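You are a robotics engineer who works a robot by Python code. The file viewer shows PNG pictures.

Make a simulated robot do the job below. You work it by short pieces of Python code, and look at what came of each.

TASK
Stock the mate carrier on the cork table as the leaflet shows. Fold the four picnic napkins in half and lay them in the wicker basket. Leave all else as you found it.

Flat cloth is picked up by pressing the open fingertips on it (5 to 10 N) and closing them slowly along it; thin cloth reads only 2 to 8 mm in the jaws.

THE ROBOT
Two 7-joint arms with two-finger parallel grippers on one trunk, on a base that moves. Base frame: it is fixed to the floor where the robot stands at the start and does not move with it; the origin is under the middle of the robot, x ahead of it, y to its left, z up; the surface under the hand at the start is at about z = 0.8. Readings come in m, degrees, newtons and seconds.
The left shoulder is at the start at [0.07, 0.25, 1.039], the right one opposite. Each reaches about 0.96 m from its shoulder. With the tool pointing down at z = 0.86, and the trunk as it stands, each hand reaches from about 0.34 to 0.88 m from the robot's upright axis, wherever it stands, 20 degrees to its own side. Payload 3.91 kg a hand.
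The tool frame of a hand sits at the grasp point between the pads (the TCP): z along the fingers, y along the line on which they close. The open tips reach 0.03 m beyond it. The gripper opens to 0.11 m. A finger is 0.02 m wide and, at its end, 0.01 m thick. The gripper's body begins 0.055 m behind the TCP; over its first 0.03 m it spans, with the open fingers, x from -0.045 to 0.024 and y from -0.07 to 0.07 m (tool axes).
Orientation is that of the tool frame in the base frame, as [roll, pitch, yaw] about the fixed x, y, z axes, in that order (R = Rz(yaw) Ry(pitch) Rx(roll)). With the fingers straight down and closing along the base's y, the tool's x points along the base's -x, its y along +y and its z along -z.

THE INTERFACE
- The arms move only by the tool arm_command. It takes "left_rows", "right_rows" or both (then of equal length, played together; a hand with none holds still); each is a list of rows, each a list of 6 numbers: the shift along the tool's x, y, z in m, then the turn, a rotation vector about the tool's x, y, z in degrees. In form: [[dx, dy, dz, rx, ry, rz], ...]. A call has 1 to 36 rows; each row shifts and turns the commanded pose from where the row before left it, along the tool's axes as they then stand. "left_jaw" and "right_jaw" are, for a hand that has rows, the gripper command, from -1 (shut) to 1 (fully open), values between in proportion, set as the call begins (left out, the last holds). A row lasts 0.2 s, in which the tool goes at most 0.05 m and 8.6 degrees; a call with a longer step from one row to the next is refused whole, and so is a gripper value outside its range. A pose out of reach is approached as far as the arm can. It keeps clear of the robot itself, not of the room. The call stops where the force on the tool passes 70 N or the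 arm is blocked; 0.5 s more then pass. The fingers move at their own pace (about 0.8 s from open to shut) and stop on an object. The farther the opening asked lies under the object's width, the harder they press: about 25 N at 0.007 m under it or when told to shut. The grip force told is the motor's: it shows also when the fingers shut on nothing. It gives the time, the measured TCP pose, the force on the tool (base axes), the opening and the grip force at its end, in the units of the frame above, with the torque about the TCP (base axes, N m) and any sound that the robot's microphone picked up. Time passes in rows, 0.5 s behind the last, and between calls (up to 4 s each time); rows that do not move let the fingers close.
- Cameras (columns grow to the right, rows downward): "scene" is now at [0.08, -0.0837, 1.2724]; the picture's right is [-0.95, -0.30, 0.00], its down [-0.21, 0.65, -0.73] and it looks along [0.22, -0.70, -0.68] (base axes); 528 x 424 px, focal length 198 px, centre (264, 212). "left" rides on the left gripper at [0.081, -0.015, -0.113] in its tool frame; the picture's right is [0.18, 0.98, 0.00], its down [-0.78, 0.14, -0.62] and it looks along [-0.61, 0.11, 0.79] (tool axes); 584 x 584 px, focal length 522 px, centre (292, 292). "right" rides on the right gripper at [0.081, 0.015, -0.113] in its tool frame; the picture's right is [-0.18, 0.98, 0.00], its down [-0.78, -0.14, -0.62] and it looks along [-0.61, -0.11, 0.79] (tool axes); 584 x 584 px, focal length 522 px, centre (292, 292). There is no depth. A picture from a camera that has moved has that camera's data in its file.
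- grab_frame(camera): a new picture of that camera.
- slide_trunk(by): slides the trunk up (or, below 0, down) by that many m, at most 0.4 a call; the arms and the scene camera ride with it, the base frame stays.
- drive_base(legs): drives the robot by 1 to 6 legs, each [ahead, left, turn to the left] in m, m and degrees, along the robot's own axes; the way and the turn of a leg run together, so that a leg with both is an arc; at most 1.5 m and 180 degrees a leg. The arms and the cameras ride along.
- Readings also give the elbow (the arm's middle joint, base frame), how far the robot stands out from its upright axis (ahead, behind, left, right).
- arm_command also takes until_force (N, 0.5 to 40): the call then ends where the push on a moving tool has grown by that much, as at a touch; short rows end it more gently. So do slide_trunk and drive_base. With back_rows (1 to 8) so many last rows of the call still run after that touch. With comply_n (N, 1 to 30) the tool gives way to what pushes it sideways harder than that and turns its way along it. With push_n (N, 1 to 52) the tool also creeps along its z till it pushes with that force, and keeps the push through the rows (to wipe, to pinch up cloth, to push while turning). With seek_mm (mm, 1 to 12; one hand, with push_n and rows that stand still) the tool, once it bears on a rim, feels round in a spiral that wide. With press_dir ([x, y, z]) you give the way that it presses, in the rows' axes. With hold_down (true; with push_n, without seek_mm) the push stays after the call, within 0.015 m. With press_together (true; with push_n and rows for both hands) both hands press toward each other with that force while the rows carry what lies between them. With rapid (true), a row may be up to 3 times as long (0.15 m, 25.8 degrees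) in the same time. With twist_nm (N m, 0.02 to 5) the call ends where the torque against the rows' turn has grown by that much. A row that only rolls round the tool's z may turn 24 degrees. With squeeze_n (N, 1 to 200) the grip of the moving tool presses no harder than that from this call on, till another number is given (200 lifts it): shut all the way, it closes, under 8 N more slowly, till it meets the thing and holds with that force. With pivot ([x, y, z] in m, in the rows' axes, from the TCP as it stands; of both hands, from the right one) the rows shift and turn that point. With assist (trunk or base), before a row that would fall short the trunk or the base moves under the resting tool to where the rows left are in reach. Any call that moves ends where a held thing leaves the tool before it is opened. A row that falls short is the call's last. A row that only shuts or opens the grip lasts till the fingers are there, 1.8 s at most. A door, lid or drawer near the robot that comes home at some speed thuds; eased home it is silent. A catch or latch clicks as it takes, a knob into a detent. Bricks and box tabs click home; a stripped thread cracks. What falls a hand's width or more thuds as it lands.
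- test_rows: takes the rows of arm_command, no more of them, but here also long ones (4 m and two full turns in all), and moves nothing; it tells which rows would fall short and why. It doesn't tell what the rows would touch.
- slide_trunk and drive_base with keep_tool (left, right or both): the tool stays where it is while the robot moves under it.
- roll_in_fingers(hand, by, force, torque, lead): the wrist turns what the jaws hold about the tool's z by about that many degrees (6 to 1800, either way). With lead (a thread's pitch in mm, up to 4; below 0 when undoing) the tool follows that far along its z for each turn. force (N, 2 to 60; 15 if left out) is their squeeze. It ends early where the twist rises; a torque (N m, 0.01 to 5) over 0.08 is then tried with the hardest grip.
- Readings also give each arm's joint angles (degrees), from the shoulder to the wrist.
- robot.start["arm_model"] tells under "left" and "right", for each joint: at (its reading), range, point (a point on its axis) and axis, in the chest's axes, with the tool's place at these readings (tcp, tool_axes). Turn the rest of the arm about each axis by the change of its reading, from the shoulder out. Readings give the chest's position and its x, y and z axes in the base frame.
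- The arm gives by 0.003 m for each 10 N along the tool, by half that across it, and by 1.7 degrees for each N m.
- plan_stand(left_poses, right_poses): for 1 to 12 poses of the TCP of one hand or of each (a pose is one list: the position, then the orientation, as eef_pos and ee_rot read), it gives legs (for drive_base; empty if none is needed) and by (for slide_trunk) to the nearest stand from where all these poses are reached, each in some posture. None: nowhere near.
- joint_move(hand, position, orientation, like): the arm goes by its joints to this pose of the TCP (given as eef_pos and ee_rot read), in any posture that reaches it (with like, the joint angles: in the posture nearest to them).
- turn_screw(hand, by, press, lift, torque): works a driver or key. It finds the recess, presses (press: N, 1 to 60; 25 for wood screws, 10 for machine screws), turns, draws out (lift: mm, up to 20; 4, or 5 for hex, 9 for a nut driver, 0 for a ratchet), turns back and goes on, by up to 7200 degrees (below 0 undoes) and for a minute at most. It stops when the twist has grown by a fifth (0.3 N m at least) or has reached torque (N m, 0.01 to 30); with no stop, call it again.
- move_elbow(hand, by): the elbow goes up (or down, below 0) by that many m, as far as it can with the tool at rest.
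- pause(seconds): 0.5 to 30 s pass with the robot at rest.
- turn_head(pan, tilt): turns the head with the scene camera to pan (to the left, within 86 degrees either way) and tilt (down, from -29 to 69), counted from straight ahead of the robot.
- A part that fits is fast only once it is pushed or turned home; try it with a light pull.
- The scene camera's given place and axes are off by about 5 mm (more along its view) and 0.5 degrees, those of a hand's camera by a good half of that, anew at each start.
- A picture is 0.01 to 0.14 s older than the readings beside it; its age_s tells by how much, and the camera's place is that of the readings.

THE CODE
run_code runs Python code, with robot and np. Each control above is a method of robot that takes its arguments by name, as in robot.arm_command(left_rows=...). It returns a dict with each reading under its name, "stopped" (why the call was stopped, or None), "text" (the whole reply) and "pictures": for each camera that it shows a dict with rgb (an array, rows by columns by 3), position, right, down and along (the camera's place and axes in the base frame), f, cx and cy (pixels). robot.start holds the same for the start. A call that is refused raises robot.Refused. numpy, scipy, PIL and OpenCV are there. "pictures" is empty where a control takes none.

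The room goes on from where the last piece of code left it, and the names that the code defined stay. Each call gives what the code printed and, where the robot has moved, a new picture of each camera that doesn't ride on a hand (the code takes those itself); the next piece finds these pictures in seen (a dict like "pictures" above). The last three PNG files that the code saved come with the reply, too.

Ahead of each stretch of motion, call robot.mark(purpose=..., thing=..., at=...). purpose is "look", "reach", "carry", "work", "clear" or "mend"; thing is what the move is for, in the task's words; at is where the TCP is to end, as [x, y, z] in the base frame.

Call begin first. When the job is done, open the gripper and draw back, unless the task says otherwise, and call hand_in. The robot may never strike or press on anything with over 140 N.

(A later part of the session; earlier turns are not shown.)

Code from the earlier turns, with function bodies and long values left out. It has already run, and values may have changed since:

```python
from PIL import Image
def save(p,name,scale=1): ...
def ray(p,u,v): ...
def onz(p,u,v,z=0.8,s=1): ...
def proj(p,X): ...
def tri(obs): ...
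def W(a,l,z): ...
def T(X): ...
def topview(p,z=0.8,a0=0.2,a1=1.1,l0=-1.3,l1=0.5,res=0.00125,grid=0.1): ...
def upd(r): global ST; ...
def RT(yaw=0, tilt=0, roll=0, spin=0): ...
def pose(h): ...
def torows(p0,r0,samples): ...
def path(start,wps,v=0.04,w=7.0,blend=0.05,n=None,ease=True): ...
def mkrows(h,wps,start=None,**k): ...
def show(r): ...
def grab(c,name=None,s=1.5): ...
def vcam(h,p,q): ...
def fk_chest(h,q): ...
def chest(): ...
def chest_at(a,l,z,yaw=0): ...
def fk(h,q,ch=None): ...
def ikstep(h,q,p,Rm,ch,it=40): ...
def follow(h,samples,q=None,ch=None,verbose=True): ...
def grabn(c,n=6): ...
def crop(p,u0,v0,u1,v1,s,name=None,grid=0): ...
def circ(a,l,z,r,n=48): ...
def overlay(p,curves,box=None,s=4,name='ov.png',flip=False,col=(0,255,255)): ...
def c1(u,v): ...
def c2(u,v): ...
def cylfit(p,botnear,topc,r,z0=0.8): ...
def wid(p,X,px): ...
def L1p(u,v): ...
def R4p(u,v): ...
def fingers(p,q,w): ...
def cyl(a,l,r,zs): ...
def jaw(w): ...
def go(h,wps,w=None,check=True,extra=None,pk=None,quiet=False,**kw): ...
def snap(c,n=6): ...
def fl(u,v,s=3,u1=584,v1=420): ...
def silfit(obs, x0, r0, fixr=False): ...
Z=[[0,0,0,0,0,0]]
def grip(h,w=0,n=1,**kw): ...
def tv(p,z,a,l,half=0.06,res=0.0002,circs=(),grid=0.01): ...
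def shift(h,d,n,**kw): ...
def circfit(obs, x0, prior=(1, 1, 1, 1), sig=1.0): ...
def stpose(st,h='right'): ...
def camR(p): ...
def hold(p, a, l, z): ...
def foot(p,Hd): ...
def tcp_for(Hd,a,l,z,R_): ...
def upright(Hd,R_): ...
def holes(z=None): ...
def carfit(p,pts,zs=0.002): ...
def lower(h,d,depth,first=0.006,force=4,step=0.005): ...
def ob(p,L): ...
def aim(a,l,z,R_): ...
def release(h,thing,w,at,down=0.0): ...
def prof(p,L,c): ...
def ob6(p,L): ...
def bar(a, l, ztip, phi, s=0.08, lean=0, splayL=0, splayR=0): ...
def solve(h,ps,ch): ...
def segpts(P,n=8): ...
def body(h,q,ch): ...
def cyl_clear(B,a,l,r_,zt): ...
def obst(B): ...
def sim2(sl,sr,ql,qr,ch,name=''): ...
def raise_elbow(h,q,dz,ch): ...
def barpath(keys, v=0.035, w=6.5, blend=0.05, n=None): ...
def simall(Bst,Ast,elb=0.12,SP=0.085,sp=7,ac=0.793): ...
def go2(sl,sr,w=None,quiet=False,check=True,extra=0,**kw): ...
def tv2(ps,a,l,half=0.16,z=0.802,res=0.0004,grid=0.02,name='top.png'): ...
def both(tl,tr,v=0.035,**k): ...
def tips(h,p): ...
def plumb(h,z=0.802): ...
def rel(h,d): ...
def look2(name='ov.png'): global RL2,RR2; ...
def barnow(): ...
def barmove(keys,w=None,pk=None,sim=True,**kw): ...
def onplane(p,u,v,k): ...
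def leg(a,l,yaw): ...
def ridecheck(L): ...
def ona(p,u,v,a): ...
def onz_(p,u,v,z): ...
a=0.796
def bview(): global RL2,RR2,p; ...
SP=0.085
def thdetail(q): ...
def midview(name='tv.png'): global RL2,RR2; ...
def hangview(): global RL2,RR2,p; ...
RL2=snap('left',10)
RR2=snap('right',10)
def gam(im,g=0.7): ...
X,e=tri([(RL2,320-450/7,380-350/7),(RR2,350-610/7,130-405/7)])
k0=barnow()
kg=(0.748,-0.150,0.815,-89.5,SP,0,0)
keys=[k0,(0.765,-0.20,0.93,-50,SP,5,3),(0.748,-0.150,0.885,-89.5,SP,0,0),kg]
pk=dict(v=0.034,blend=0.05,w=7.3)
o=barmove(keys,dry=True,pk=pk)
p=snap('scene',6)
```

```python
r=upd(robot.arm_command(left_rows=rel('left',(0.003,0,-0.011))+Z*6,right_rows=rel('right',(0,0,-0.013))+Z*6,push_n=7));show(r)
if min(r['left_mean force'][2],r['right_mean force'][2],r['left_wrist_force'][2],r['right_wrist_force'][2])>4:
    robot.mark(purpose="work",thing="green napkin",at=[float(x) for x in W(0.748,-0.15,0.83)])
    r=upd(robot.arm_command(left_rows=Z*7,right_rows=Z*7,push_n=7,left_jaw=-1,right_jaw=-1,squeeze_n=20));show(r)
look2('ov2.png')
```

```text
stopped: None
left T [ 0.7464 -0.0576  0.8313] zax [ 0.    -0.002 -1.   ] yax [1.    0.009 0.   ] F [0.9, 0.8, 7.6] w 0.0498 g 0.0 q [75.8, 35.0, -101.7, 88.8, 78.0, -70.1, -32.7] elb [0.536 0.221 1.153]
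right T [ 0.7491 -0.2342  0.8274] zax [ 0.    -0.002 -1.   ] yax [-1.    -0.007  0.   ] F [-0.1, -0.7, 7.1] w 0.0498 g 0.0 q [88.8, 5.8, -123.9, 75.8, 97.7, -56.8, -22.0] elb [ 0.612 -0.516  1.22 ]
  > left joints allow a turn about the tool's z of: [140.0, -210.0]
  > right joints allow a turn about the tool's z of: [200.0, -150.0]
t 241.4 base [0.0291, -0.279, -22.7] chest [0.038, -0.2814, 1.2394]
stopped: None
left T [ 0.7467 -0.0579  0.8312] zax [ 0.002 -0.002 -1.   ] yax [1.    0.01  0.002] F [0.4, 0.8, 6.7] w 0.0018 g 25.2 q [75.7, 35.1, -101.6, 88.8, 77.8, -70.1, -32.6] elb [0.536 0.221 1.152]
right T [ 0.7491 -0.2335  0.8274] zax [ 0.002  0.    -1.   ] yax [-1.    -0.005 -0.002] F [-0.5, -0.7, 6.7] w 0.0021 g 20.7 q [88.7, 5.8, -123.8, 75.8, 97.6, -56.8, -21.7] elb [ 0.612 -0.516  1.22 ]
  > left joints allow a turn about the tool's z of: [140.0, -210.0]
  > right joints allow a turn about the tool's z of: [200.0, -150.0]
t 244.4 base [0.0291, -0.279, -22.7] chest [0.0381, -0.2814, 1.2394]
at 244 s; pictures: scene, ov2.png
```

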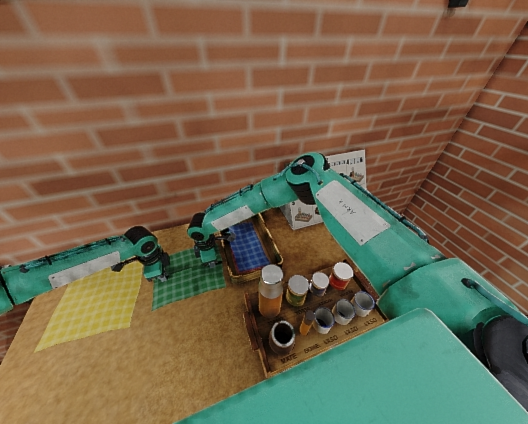

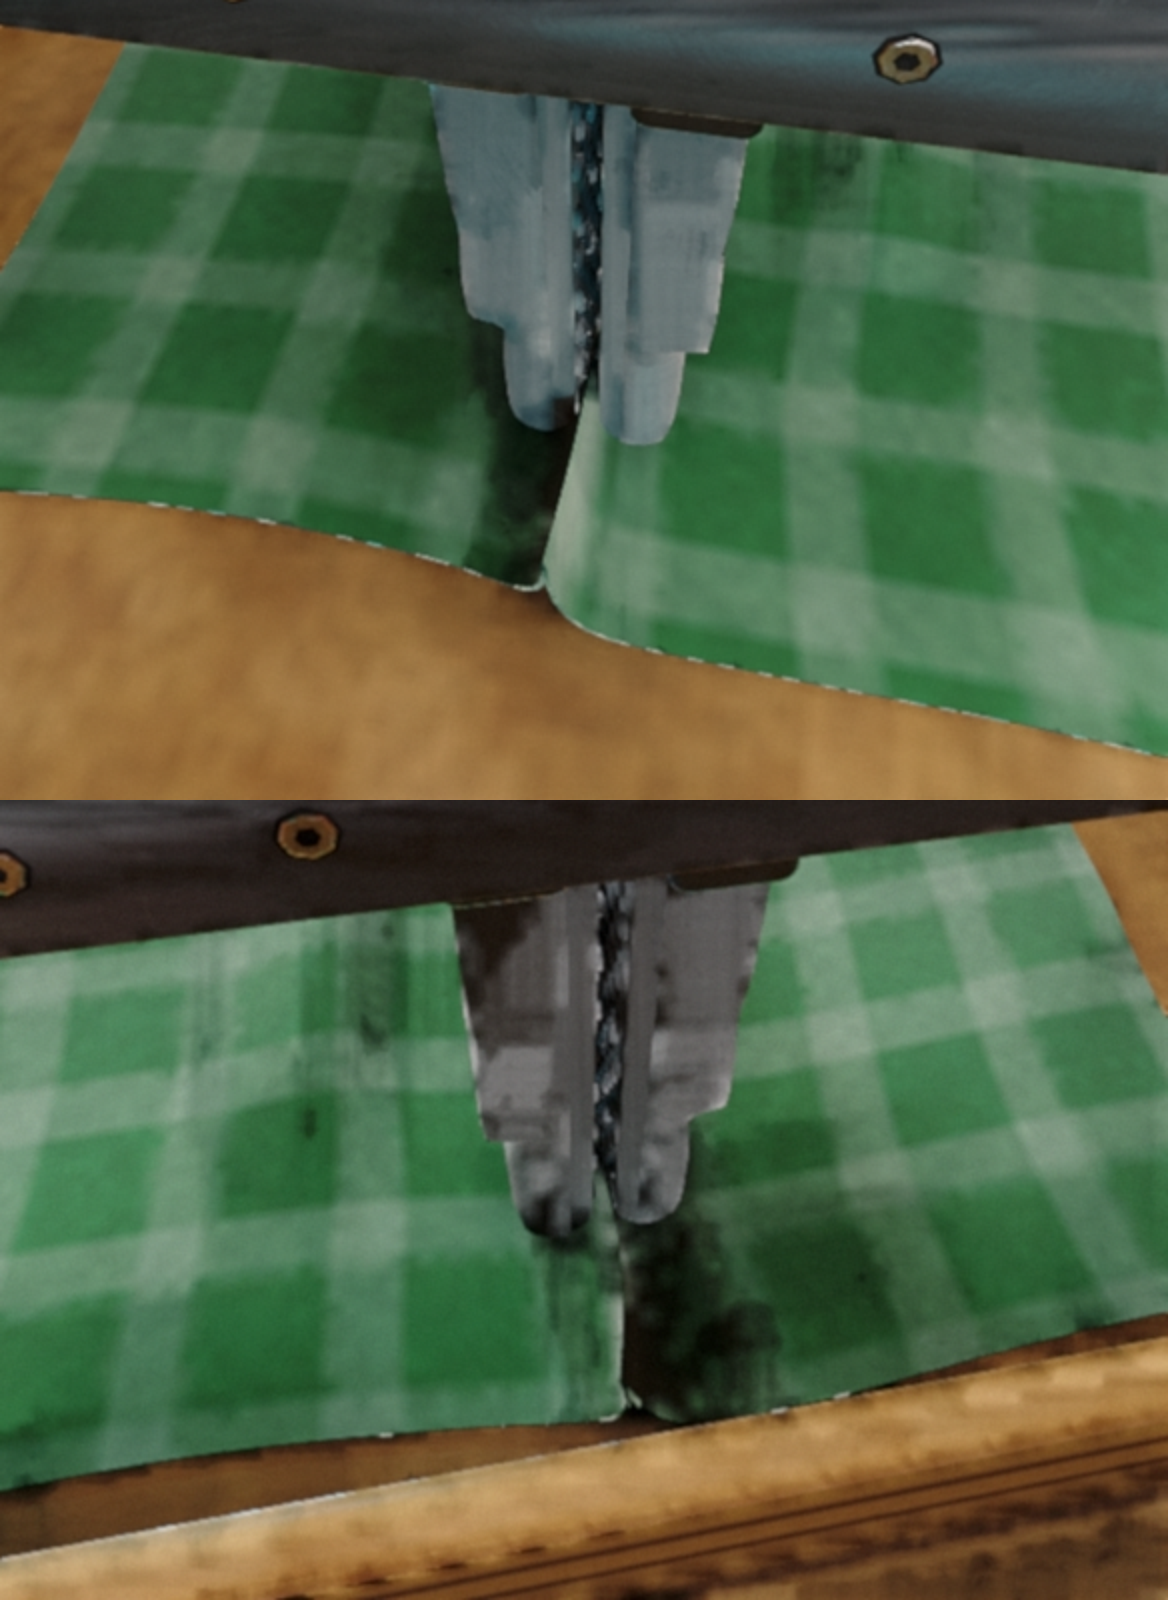

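```python
k0=barnow();print(k0);s=0.0852
keys=[k0,(k0[0],k0[1],0.955,k0[3],s),(0.765,-0.24,0.988,-55,s,3,3),(0.79,-0.40,0.988,-8,s,8,7),(a,-0.52,0.978,0,s,10,7),(a,-0.525,0.94,0,s,10,7)]
pk=dict(v=0.032,blend=0.06,w=7)
o=barmove(keys,dry=True,pk=pk)
robot.mark(purpose="carry",thing="green napkin",at=[float(x) for x in W(a,-0.345,0.855)])
r=barmove(keys,pk=pk,sim=False)
print(barnow());hangview()
```

```text
[np.float64(0.7495462342957379), np.float64(-0.14878066772623932), np.float64(0.7974000685388672), np.float64(-90.27760088497124), np.float64(0.08475105509062712), 0, 0]
24 rows   L [ 83 -17 -95  61  81 -74  80] 0.000 [ 0.59 -0.12  1.19] R [  96   28 -117   64   98  -77 -145] 0.000 [ 0.58 -0.66  1.27] {'th': 0.078, 'wall': 0.028, 'arms': 0.021}
stopped: None
left T [ 0.7043 -0.5145  0.9689] zax [ 0.123 -0.174 -0.977] yax [-0.003  0.984 -0.176] F [0.5, 0.7, 0.2] w 0.0018 g 25.2 q [82.7, -16.0, -93.6, 63.0, 79.0, -74.1, 80.8] elb [ 0.587 -0.121  1.19 ]
right T [ 0.8815 -0.5209  0.9648] zax [ 0.    -0.175 -0.985] yax [ 0.    -0.985  0.175] F [0.2, -0.4, -0.2] w 0.0018 g 19.8 q [96.2, 28.3, -116.2, 65.7, 96.4, -77.1, -143.7] elb [ 0.574 -0.667  1.269]
  > left joints allow a turn about the tool's z of: [250.0, -90.0]
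  > right joints allow a turn about the tool's z of: [320.0, -20.0]
t 250.4 base [0.0291, -0.279, -22.7] chest [0.0384, -0.2849, 1.2388]
[np.float64(0.7963467172502474), np.float64(-0.526014158695128), np.float64(0.9355264410647908), np.float64(-0.12544889869136155), np.float64(0.0851113639309463), 0, 0]
at 251 s; pictures: scene, ov.png, sc.png
```

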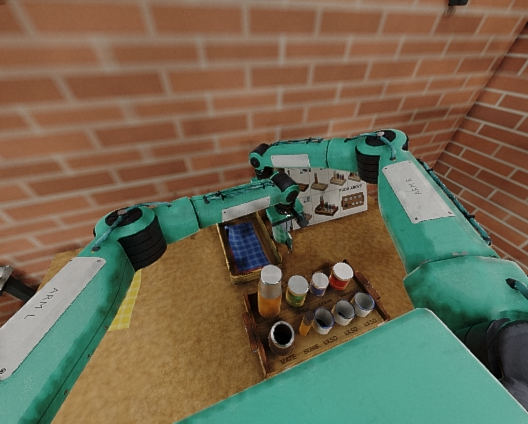

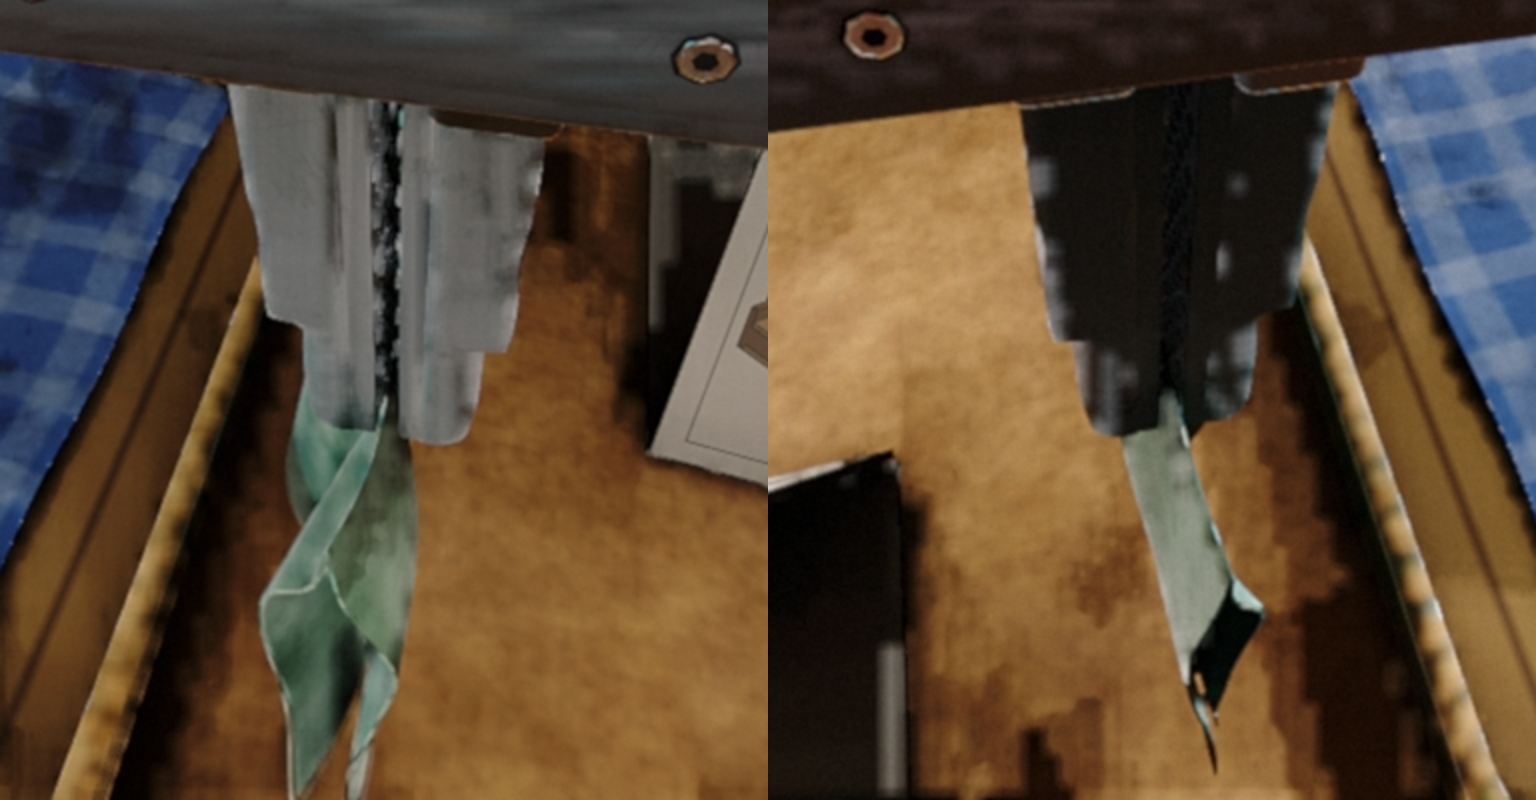

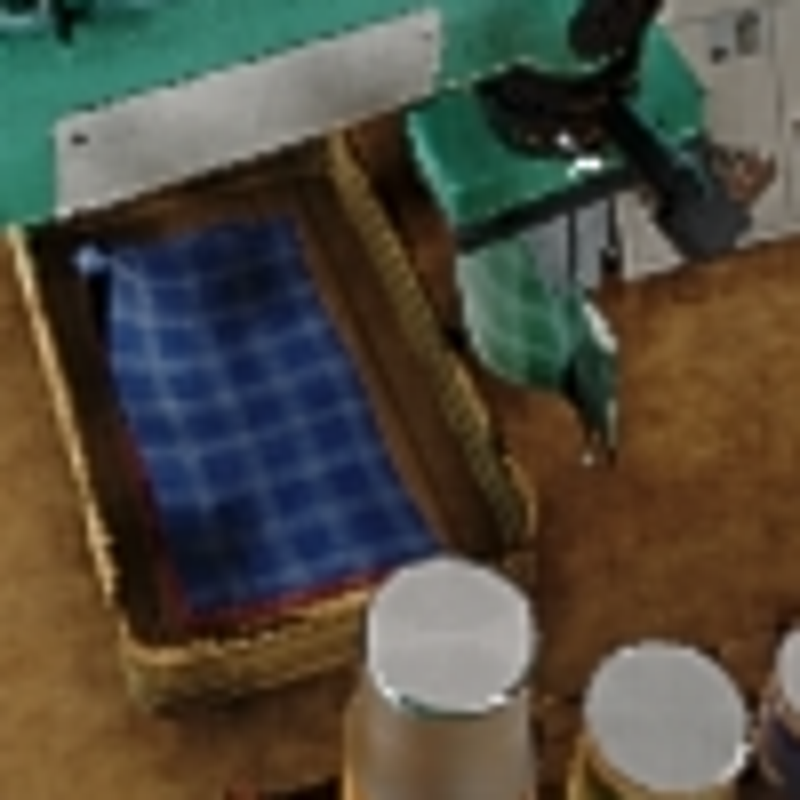

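```python
k0=barnow();k0[5]=10;k0[6]=7
comb=[k0,(a,-0.495,0.912,0,s,12,7),(a,-0.445,0.876,0,s,15,7),(a,-0.39,0.852,0,s,18,7),(a,-0.350,0.829,0,s,18,7)]
r=barmove(comb,pk=dict(v=0.015,blend=0.03))
print(barnow())
bview()
```

```text
16 rows   L [ 74  12 -99  88  70 -59  81] 0.000 [0.59 0.07 1.12] R [  84    2 -119   45   93  -78 -135] 0.000 [ 0.61 -0.49  1.19] {'th': 0.042, 'gr': 0.087, 'wall': 0.028, 'leaf': 0.09, 'arms': 0.023}
stopped: None
left T [ 0.7045 -0.3342  0.8619] zax [ 0.121 -0.298 -0.947] yax [-0.002  0.954 -0.3  ] F [0.6, 0.7, 1.0] w 0.0018 g 24.8 q [74.8, 12.1, -99.7, 88.7, 70.6, -58.7, 82.0] elb [0.59  0.072 1.132]
right T [ 0.8814 -0.3399  0.8583] zax [ 0.001 -0.301 -0.954] yax [ 0.003 -0.954  0.301] F [0.3, -0.2, 0.0] w 0.0018 g 20.0 q [84.7, 2.7, -118.9, 46.5, 93.5, -77.4, -134.1] elb [ 0.611 -0.494  1.192]
  > left joints allow a turn about the tool's z of: [250.0, -130.0]
  > right joints allow a turn about the tool's z of: [310.0, -30.0]
t 254.9 base [0.0291, -0.279, -22.7] chest [0.0393, -0.2832, 1.2385]
[np.float64(0.7964152979148211), np.float64(-0.3490865316392938), np.float64(0.829691140991627), np.float64(0.08899743899251313), np.float64(0.0850573680385618), 0, 0]
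at 255 s; pictures: scene, tv.png, ov.png, sc.png
```

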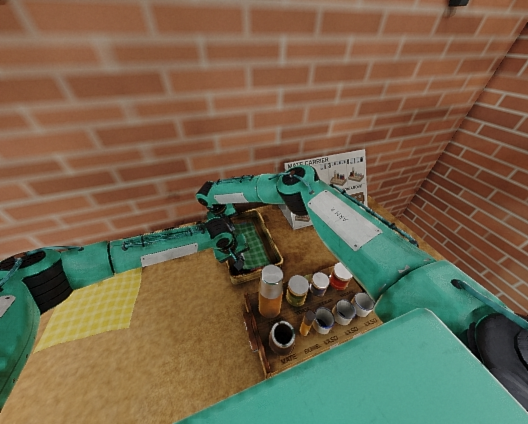

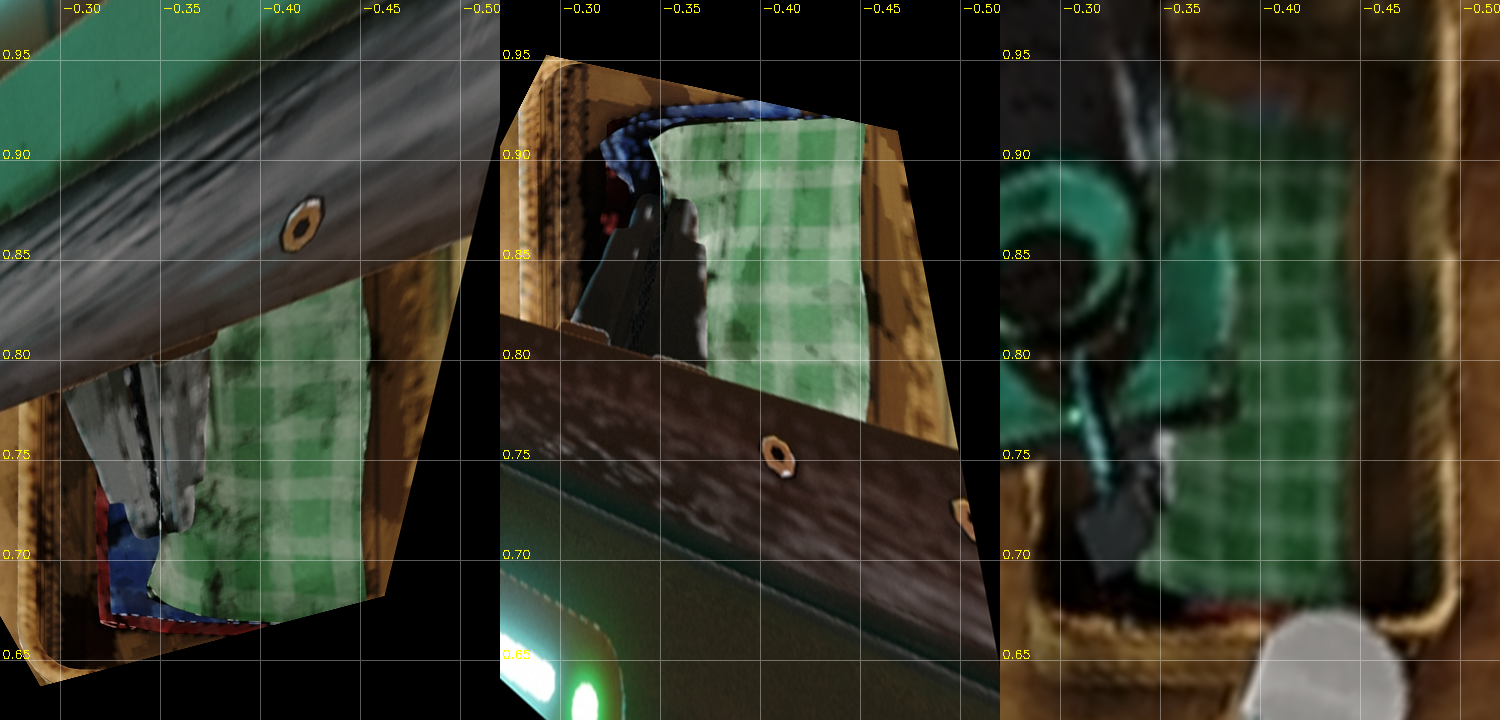

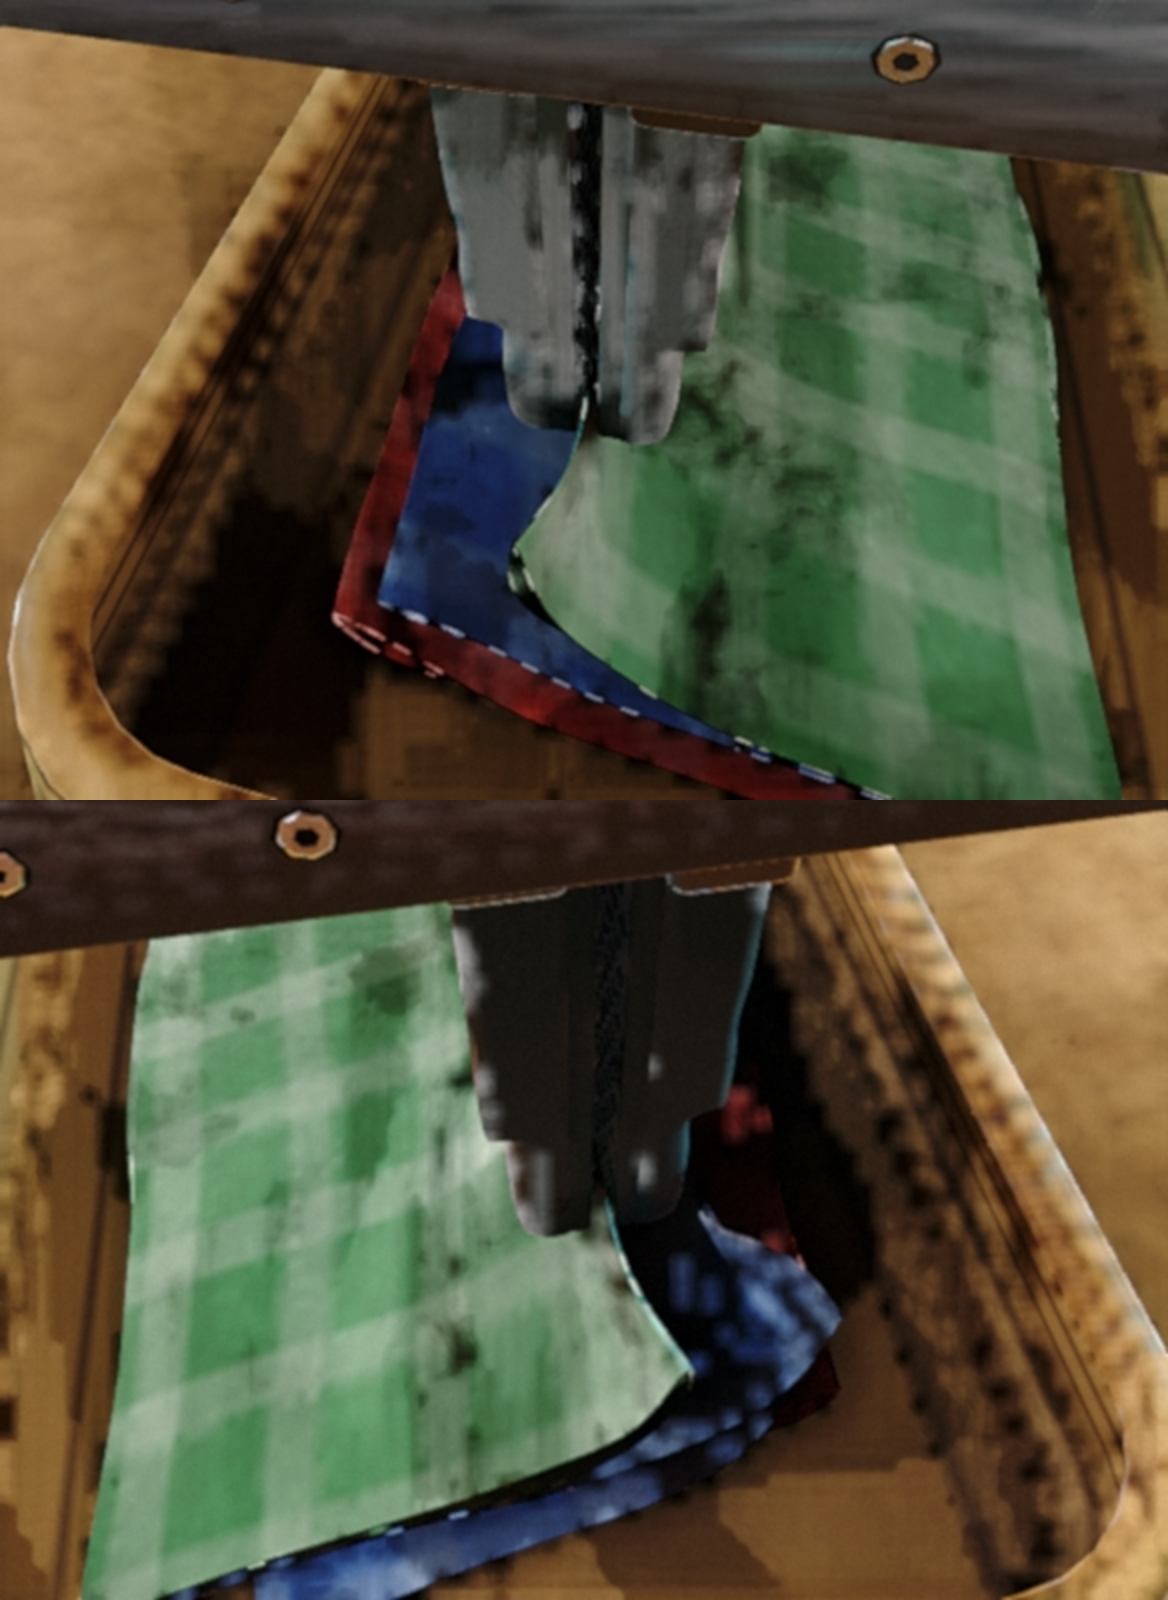

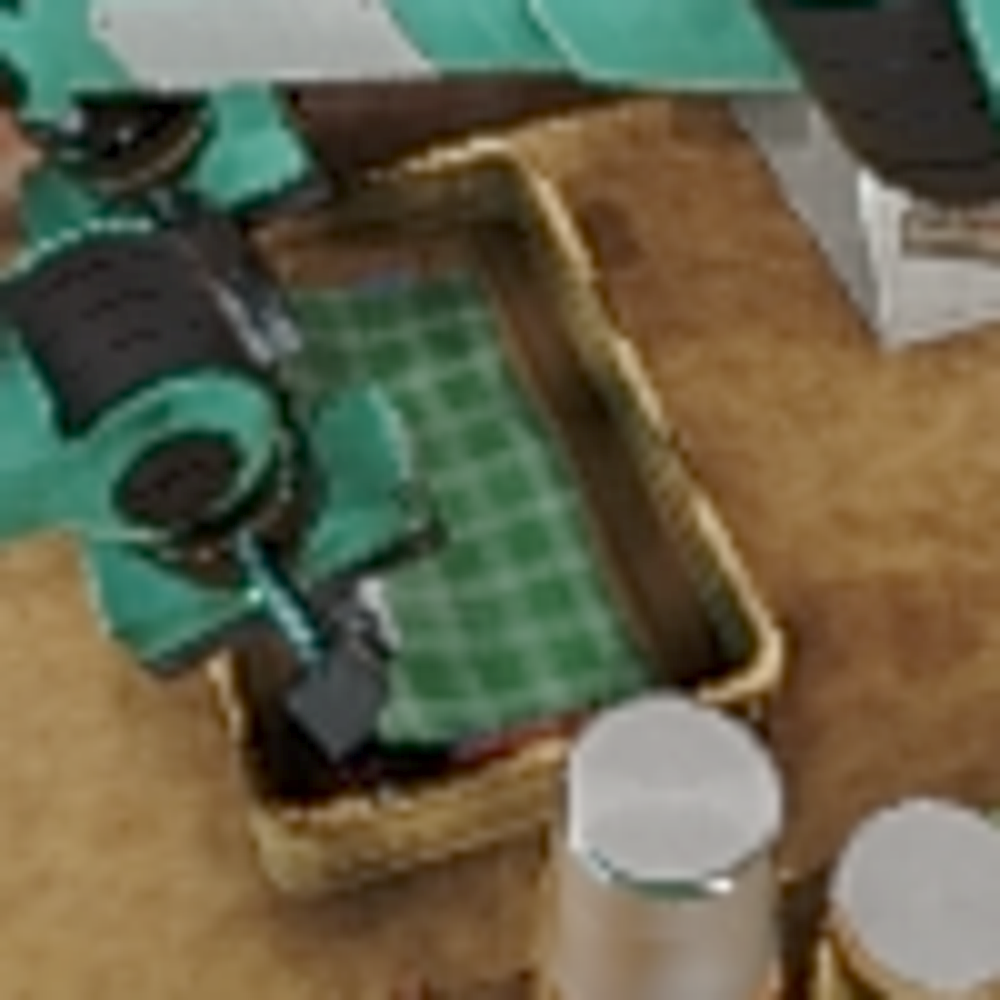

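```python
k0=barnow();k0[5]=18;k0[6]=7
k1=(a,-0.342,0.819,0,s,18,7)
r=barmove([k0,k1],pk=dict(v=0.015,n=3),sim=False,quiet=True);show(r)
robot.mark(purpose="clear",thing="green napkin",at=[float(x) for x in W(a-0.01,-0.30,0.96)])
r=upd(robot.arm_command(left_rows=Z*2,right_rows=Z*2,left_jaw=jaw(0.02),right_jaw=jaw(0.02)));show(r)
look2('ov2.png')
r=barmove([k1,(a,-0.332,0.852,0,s,18,7),(a-0.005,-0.315,0.93,-3,s,14,7)],pk=dict(v=0.022,blend=0.03))
bview()
```

```text
stopped: None
left T [ 0.7044 -0.3271  0.8511] zax [ 0.124 -0.309 -0.943] yax [ 0.001  0.95  -0.312] F [0.7, 0.7, 1.1] w 0.0018 g 25.1 q [73.7, 13.1, -100.0, 88.9, 69.5, -57.3, 81.6] elb [0.587 0.08  1.125]
right T [ 0.8814 -0.3331  0.847 ] zax [-0.007 -0.309 -0.951] yax [-0.003 -0.951  0.309] F [0.2, -0.1, 0.2] w 0.0018 g 20.4 q [83.1, 0.9, -118.9, 43.5, 93.2, -77.7, -134.4] elb [ 0.609 -0.482  1.181]
  > left joints allow a turn about the tool's z of: [250.0, -130.0]
  > right joints allow a turn about the tool's z of: [310.0, -30.0]
t 256.0 base [0.0291, -0.279, -22.7] chest [0.0394, -0.2831, 1.2385]
stopped: None
left T [ 0.7045 -0.3265  0.8512] zax [ 0.124 -0.309 -0.943] yax [ 0.001  0.95  -0.312] F [0.7, 0.7, 1.0] w 0.0198 g 0.0 q [73.7, 13.2, -99.9, 88.9, 69.5, -57.3, 81.5] elb [0.587 0.08  1.125]
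right T [ 0.8805 -0.3333  0.847 ] zax [-0.007 -0.309 -0.951] yax [-0.003 -0.951  0.309] F [0.2, 0.0, 0.4] w 0.0198 g 0.0 q [83.1, 1.0, -118.8, 43.7, 93.2, -77.7, -134.3] elb [ 0.609 -0.482  1.181]
  > left joints allow a turn about the tool's z of: [250.0, -130.0]
  > right joints allow a turn about the tool's z of: [310.0, -30.0]
t 256.8 base [0.0291, -0.279, -22.7] chest [0.0393, -0.2832, 1.2385]
8 rows    L [ 84  17 -96  97  79 -68  79] 0.000 [0.6  0.11 1.19] R [  93    4 -115   53   98  -83 -130] 0.000 [ 0.62 -0.5   1.25] {'th': 0.066, 'wall': 0.028, 'arms': 0.044}
stopped: None
left T [ 0.6988 -0.2969  0.9631] zax [ 0.107 -0.246 -0.963] yax [ 0.052  0.969 -0.242] F [0.4, 0.6, 0.6] w 0.0198 g 0.1 q [83.8, 17.5, -96.0, 97.8, 78.6, -68.0, 79.6] elb [0.594 0.109 1.196]
right T [ 0.8769 -0.312   0.9601] zax [-0.007 -0.245 -0.969] yax [-0.05  -0.968  0.245] F [0.1, 0.0, -0.1] w 0.0198 g 0.0 q [93.3, 4.7, -115.0, 53.8, 98.1, -82.8, -128.9] elb [ 0.613 -0.507  1.255]
  > left joints allow a turn about the tool's z of: [250.0, -130.0]
  > right joints allow a turn about the tool's z of: [300.0, -40.0]
t 258.9 base [0.0291, -0.279, -22.7] chest [0.0395, -0.283, 1.24]
at 259 s; pictures: scene, tv.png, ov.png, sc.png
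```

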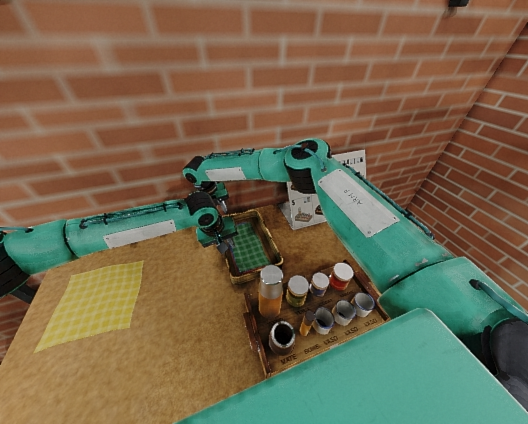

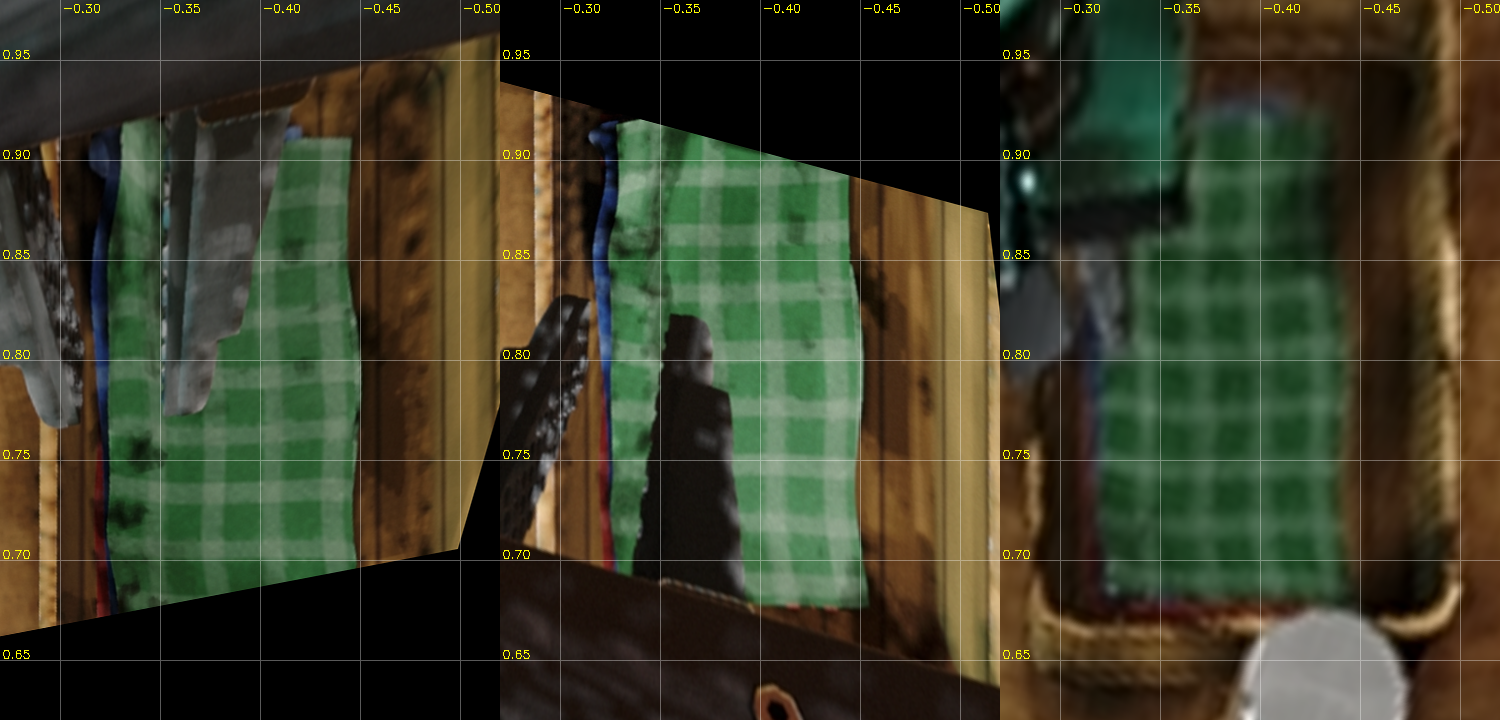

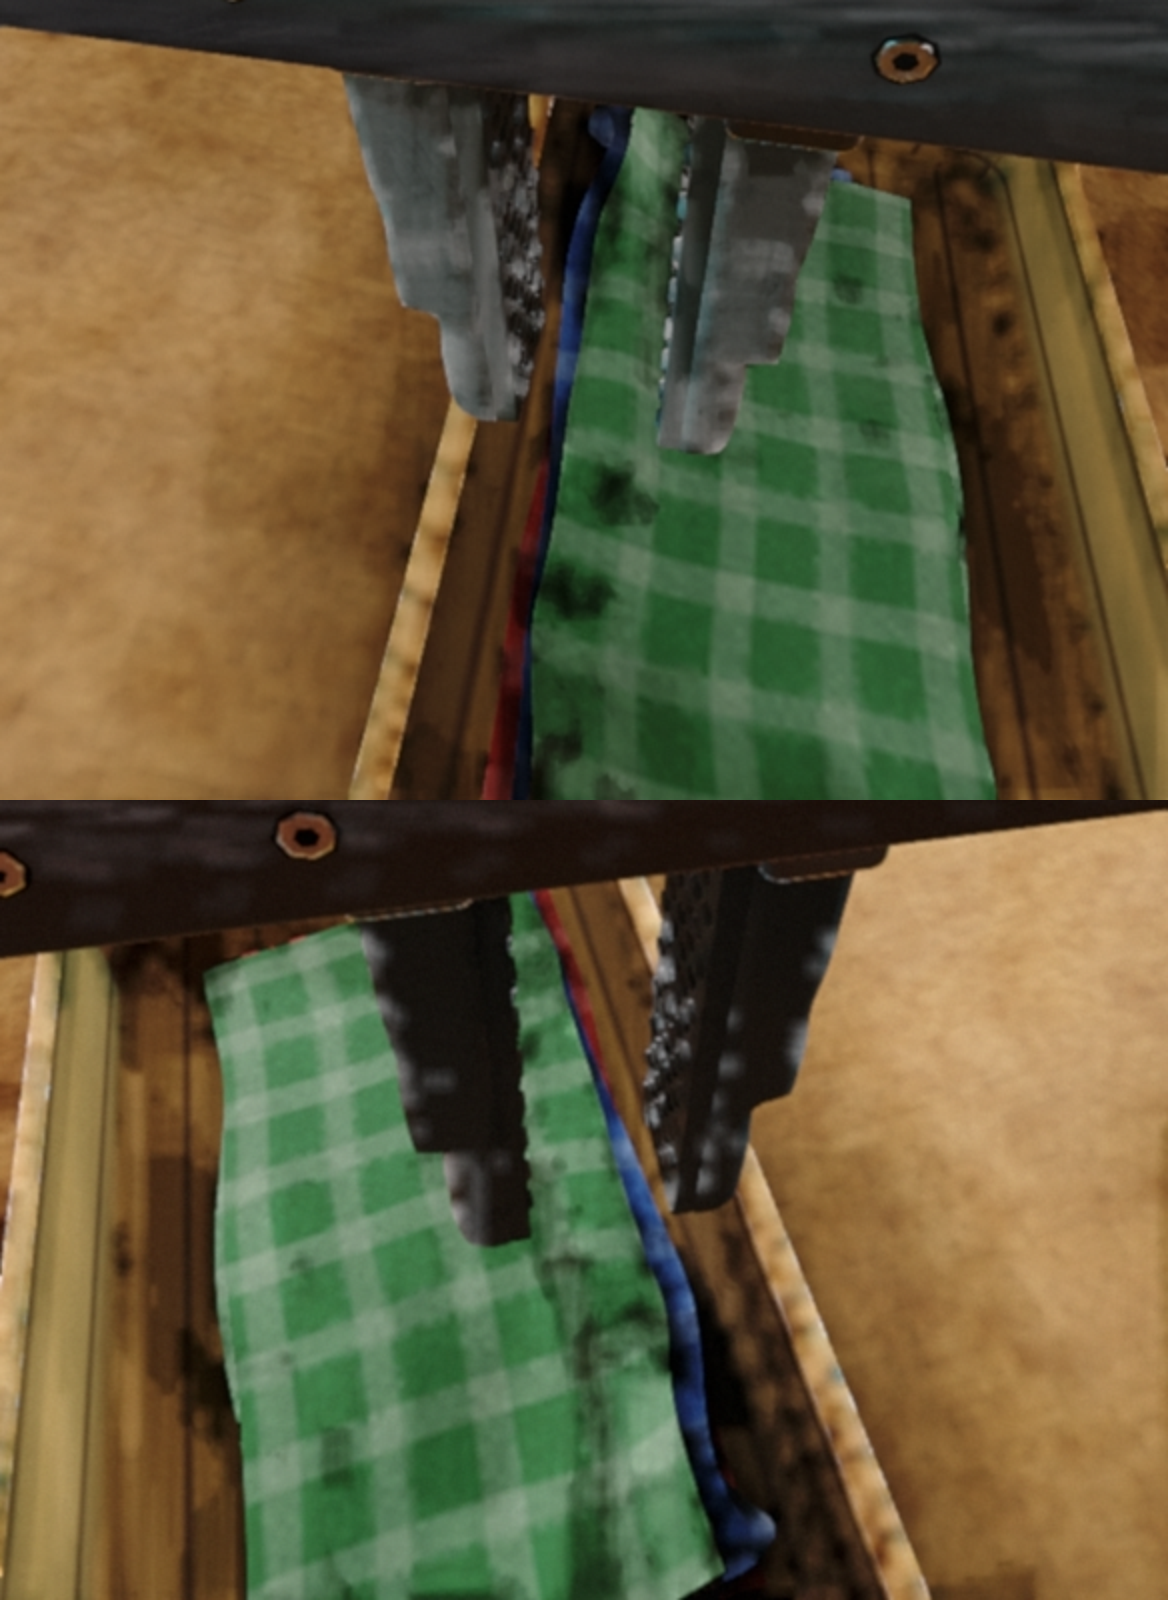

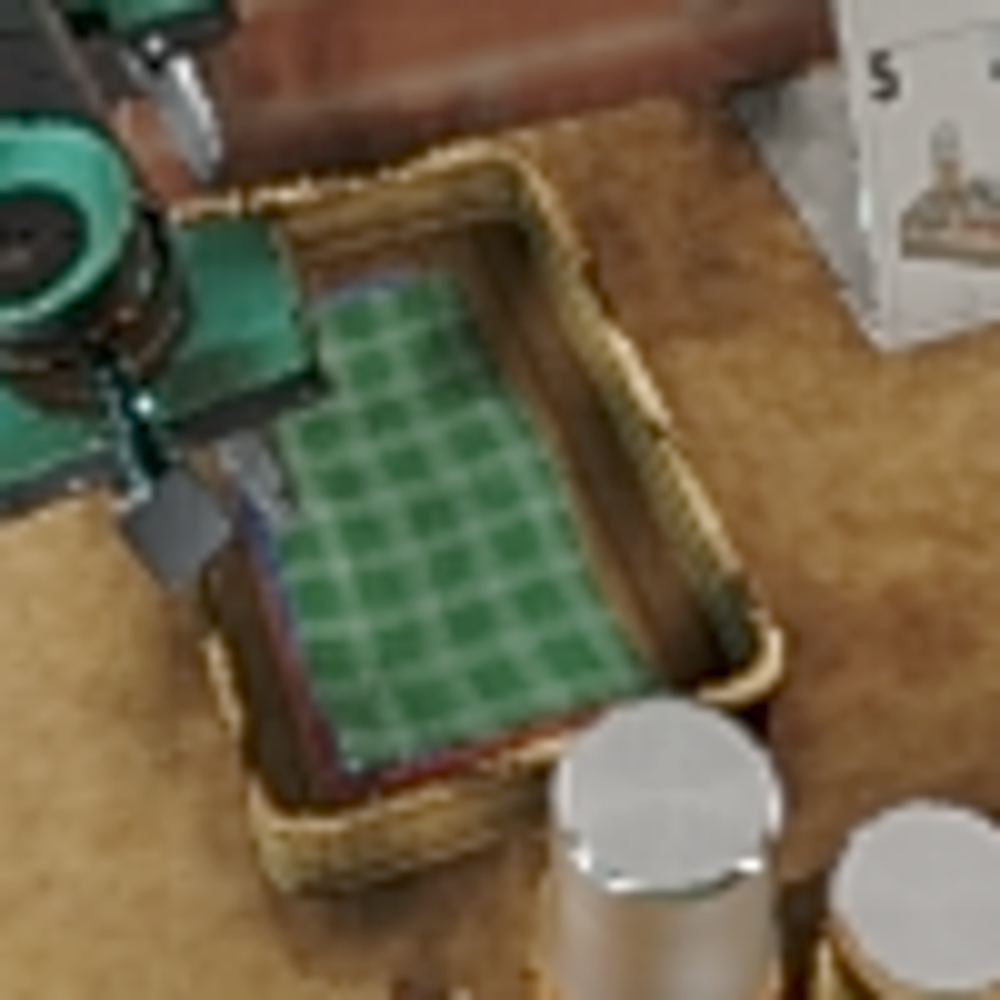

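```python
k0=barnow();k0[5]=14;k0[6]=7
ky=(0.748,0.152,0.815,-94,SP,0,0)
keys=[k0,(0.765,-0.15,0.95,-50,SP,5,3),(0.748,0.10,0.92,-94,SP,0,0),ky]
o=barmove(keys,dry=True,pk=dict(v=0.04,blend=0.05,w=7.3))
print(robot.test_rows(left_rows=torows(*pose('left'),o[0]),right_rows=torows(*pose('right'),o[1]))['text'])
Image.fromarray(topview(p,0.801,0.58,0.92,0.0,0.34,0.0004,0.05)).save('tvy.png')
```

```text
19 rows   L [  78   59 -103   79   88  -66  -74] 0.000 [0.43 0.34 1.19] R [ 69 -23 -90  24  72 -78 -26] 0.198 [ 0.55 -0.32  1.11] {'th': 0.019, 'wall': 0.033, 'arms': 0.058}
right hand would fall short: row 15, 16, 17, 18, 19 (row 15: joint 2 at its end (1 is at the shoulder); short by 0.004 m and 1.0 degrees; no clear posture reaches the last pose from here; it does with the base 0.0 m ahead and 0.1 to the left and the trunk moved by -0.3; with assist the robot looks for a place from which the rows are in reach)
at 259 s; pictures: scene, tvy.png
```

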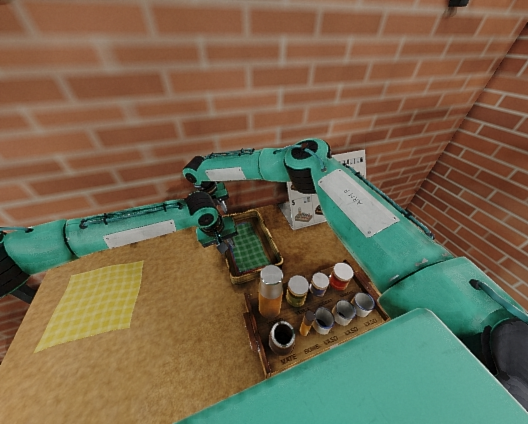

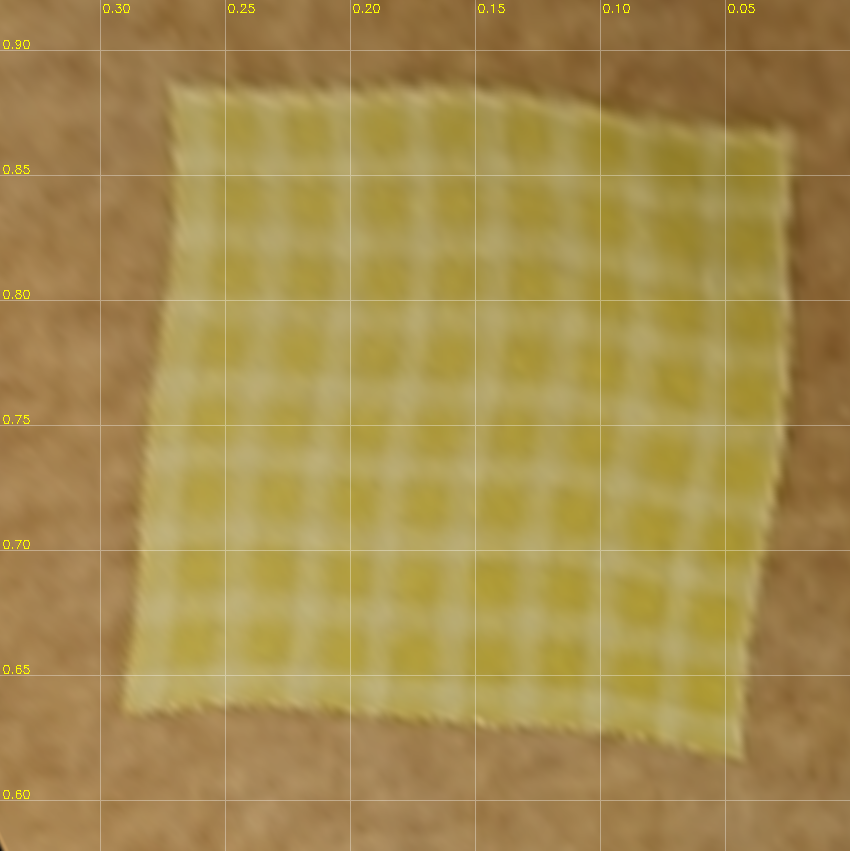

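```python
keys=[k0,(0.765,-0.19,0.945,-50,SP,5,3),(0.745,-0.055,0.93,-94.5,SP,0,0)]
pk=dict(v=0.038,blend=0.05,w=7.3)
robot.mark(purpose="reach",thing="yellow napkin",at=[float(x) for x in W(0.7465,0.147,0.83)])
r=barmove(keys,w=0.05,pk=pk)
if r:
    L=leg(0.138,-0.045,0);print(L)
    if ridecheck(L)>0.015:
        r=upd(robot.drive_base(legs=[L]));show(r)
        RL2=snap('left',4);RR2=snap('right',4);p=snap('scene',4)
        Image.fromarray(np.hstack([topview(q,0.801,0.58,0.92,-0.02,0.32,0.0006,0.05) for q in (RL2,RR2,p)])).save('tv.png')
print(barnow())
```

```text
15 rows   L [  89   48 -101   96   88  -78  -46] 0.000 [0.49 0.29 1.23] R [  97   -1 -114   74  104  -69  -14] 0.000 [ 0.61 -0.46  1.28] {'wall': 0.033, 'arms': 0.058}
stopped: None
left T [0.7487 0.0358 0.963 ] zax [ 0.004  0.001 -1.   ] yax [ 0.997 -0.077  0.003] F [-0.4, -0.1, 0.4] w 0.0498 g 0.1 q [88.8, 48.4, -100.7, 97.1, 87.2, -78.4, -45.6] elb [0.488 0.293 1.23 ]
right T [ 0.738  -0.1389  0.9593] zax [-0.    -0.002 -1.   ] yax [-0.997  0.08   0.   ] F [-0.2, -0.2, 0.2] w 0.0498 g 0.1 q [97.2, -1.4, -114.2, 75.0, 103.9, -68.6, -12.9] elb [ 0.61  -0.464  1.282]
  > left joints allow a turn about the tool's z of: [120.0, -220.0]
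  > right joints allow a turn about the tool's z of: [200.0, -160.0]
t 262.5 base [0.0291, -0.279, -22.7] chest [0.0397, -0.2816, 1.2398]
[0.002470007568055811, 0.2002061920388981, -0.40000000000000213]
{'th': 0.163, 'tube': 0.235, 'gr': 0.268, 'wall': 0.197, 'leaf': 0.414} [array([0.75 , 0.233, 0.965]), array([0.738, 0.059, 0.961])]
stopped: None
left T [0.753  0.2344 0.9624] zax [-0.    -0.003 -1.   ] yax [ 0.997 -0.082  0.   ] F [-0.2, -0.3, 0.0] w 0.0498 g 0.0 q [88.7, 48.5, -100.6, 97.0, 87.6, -78.4, -45.8] elb [0.494 0.492 1.23 ]
right T [0.7407 0.0594 0.9591] zax [-0.    -0.002 -1.   ] yax [-0.996  0.085 -0.   ] F [-0.1, -0.1, 0.2] w 0.0498 g 0.0 q [97.2, -1.4, -114.2, 75.0, 103.9, -68.6, -12.9] elb [ 0.611 -0.267  1.282]
t 264.6 base [0.1106, -0.0966, -23.1] chest [0.1212, -0.0964, 1.24]
[np.float64(0.7484542832883204), np.float64(0.14377229687344767), np.float64(0.9288501142314338), np.float64(-95.25002543225189), np.float64(0.0848174250596984), 0, 0]
at 265 s; pictures: scene, tv.png
```

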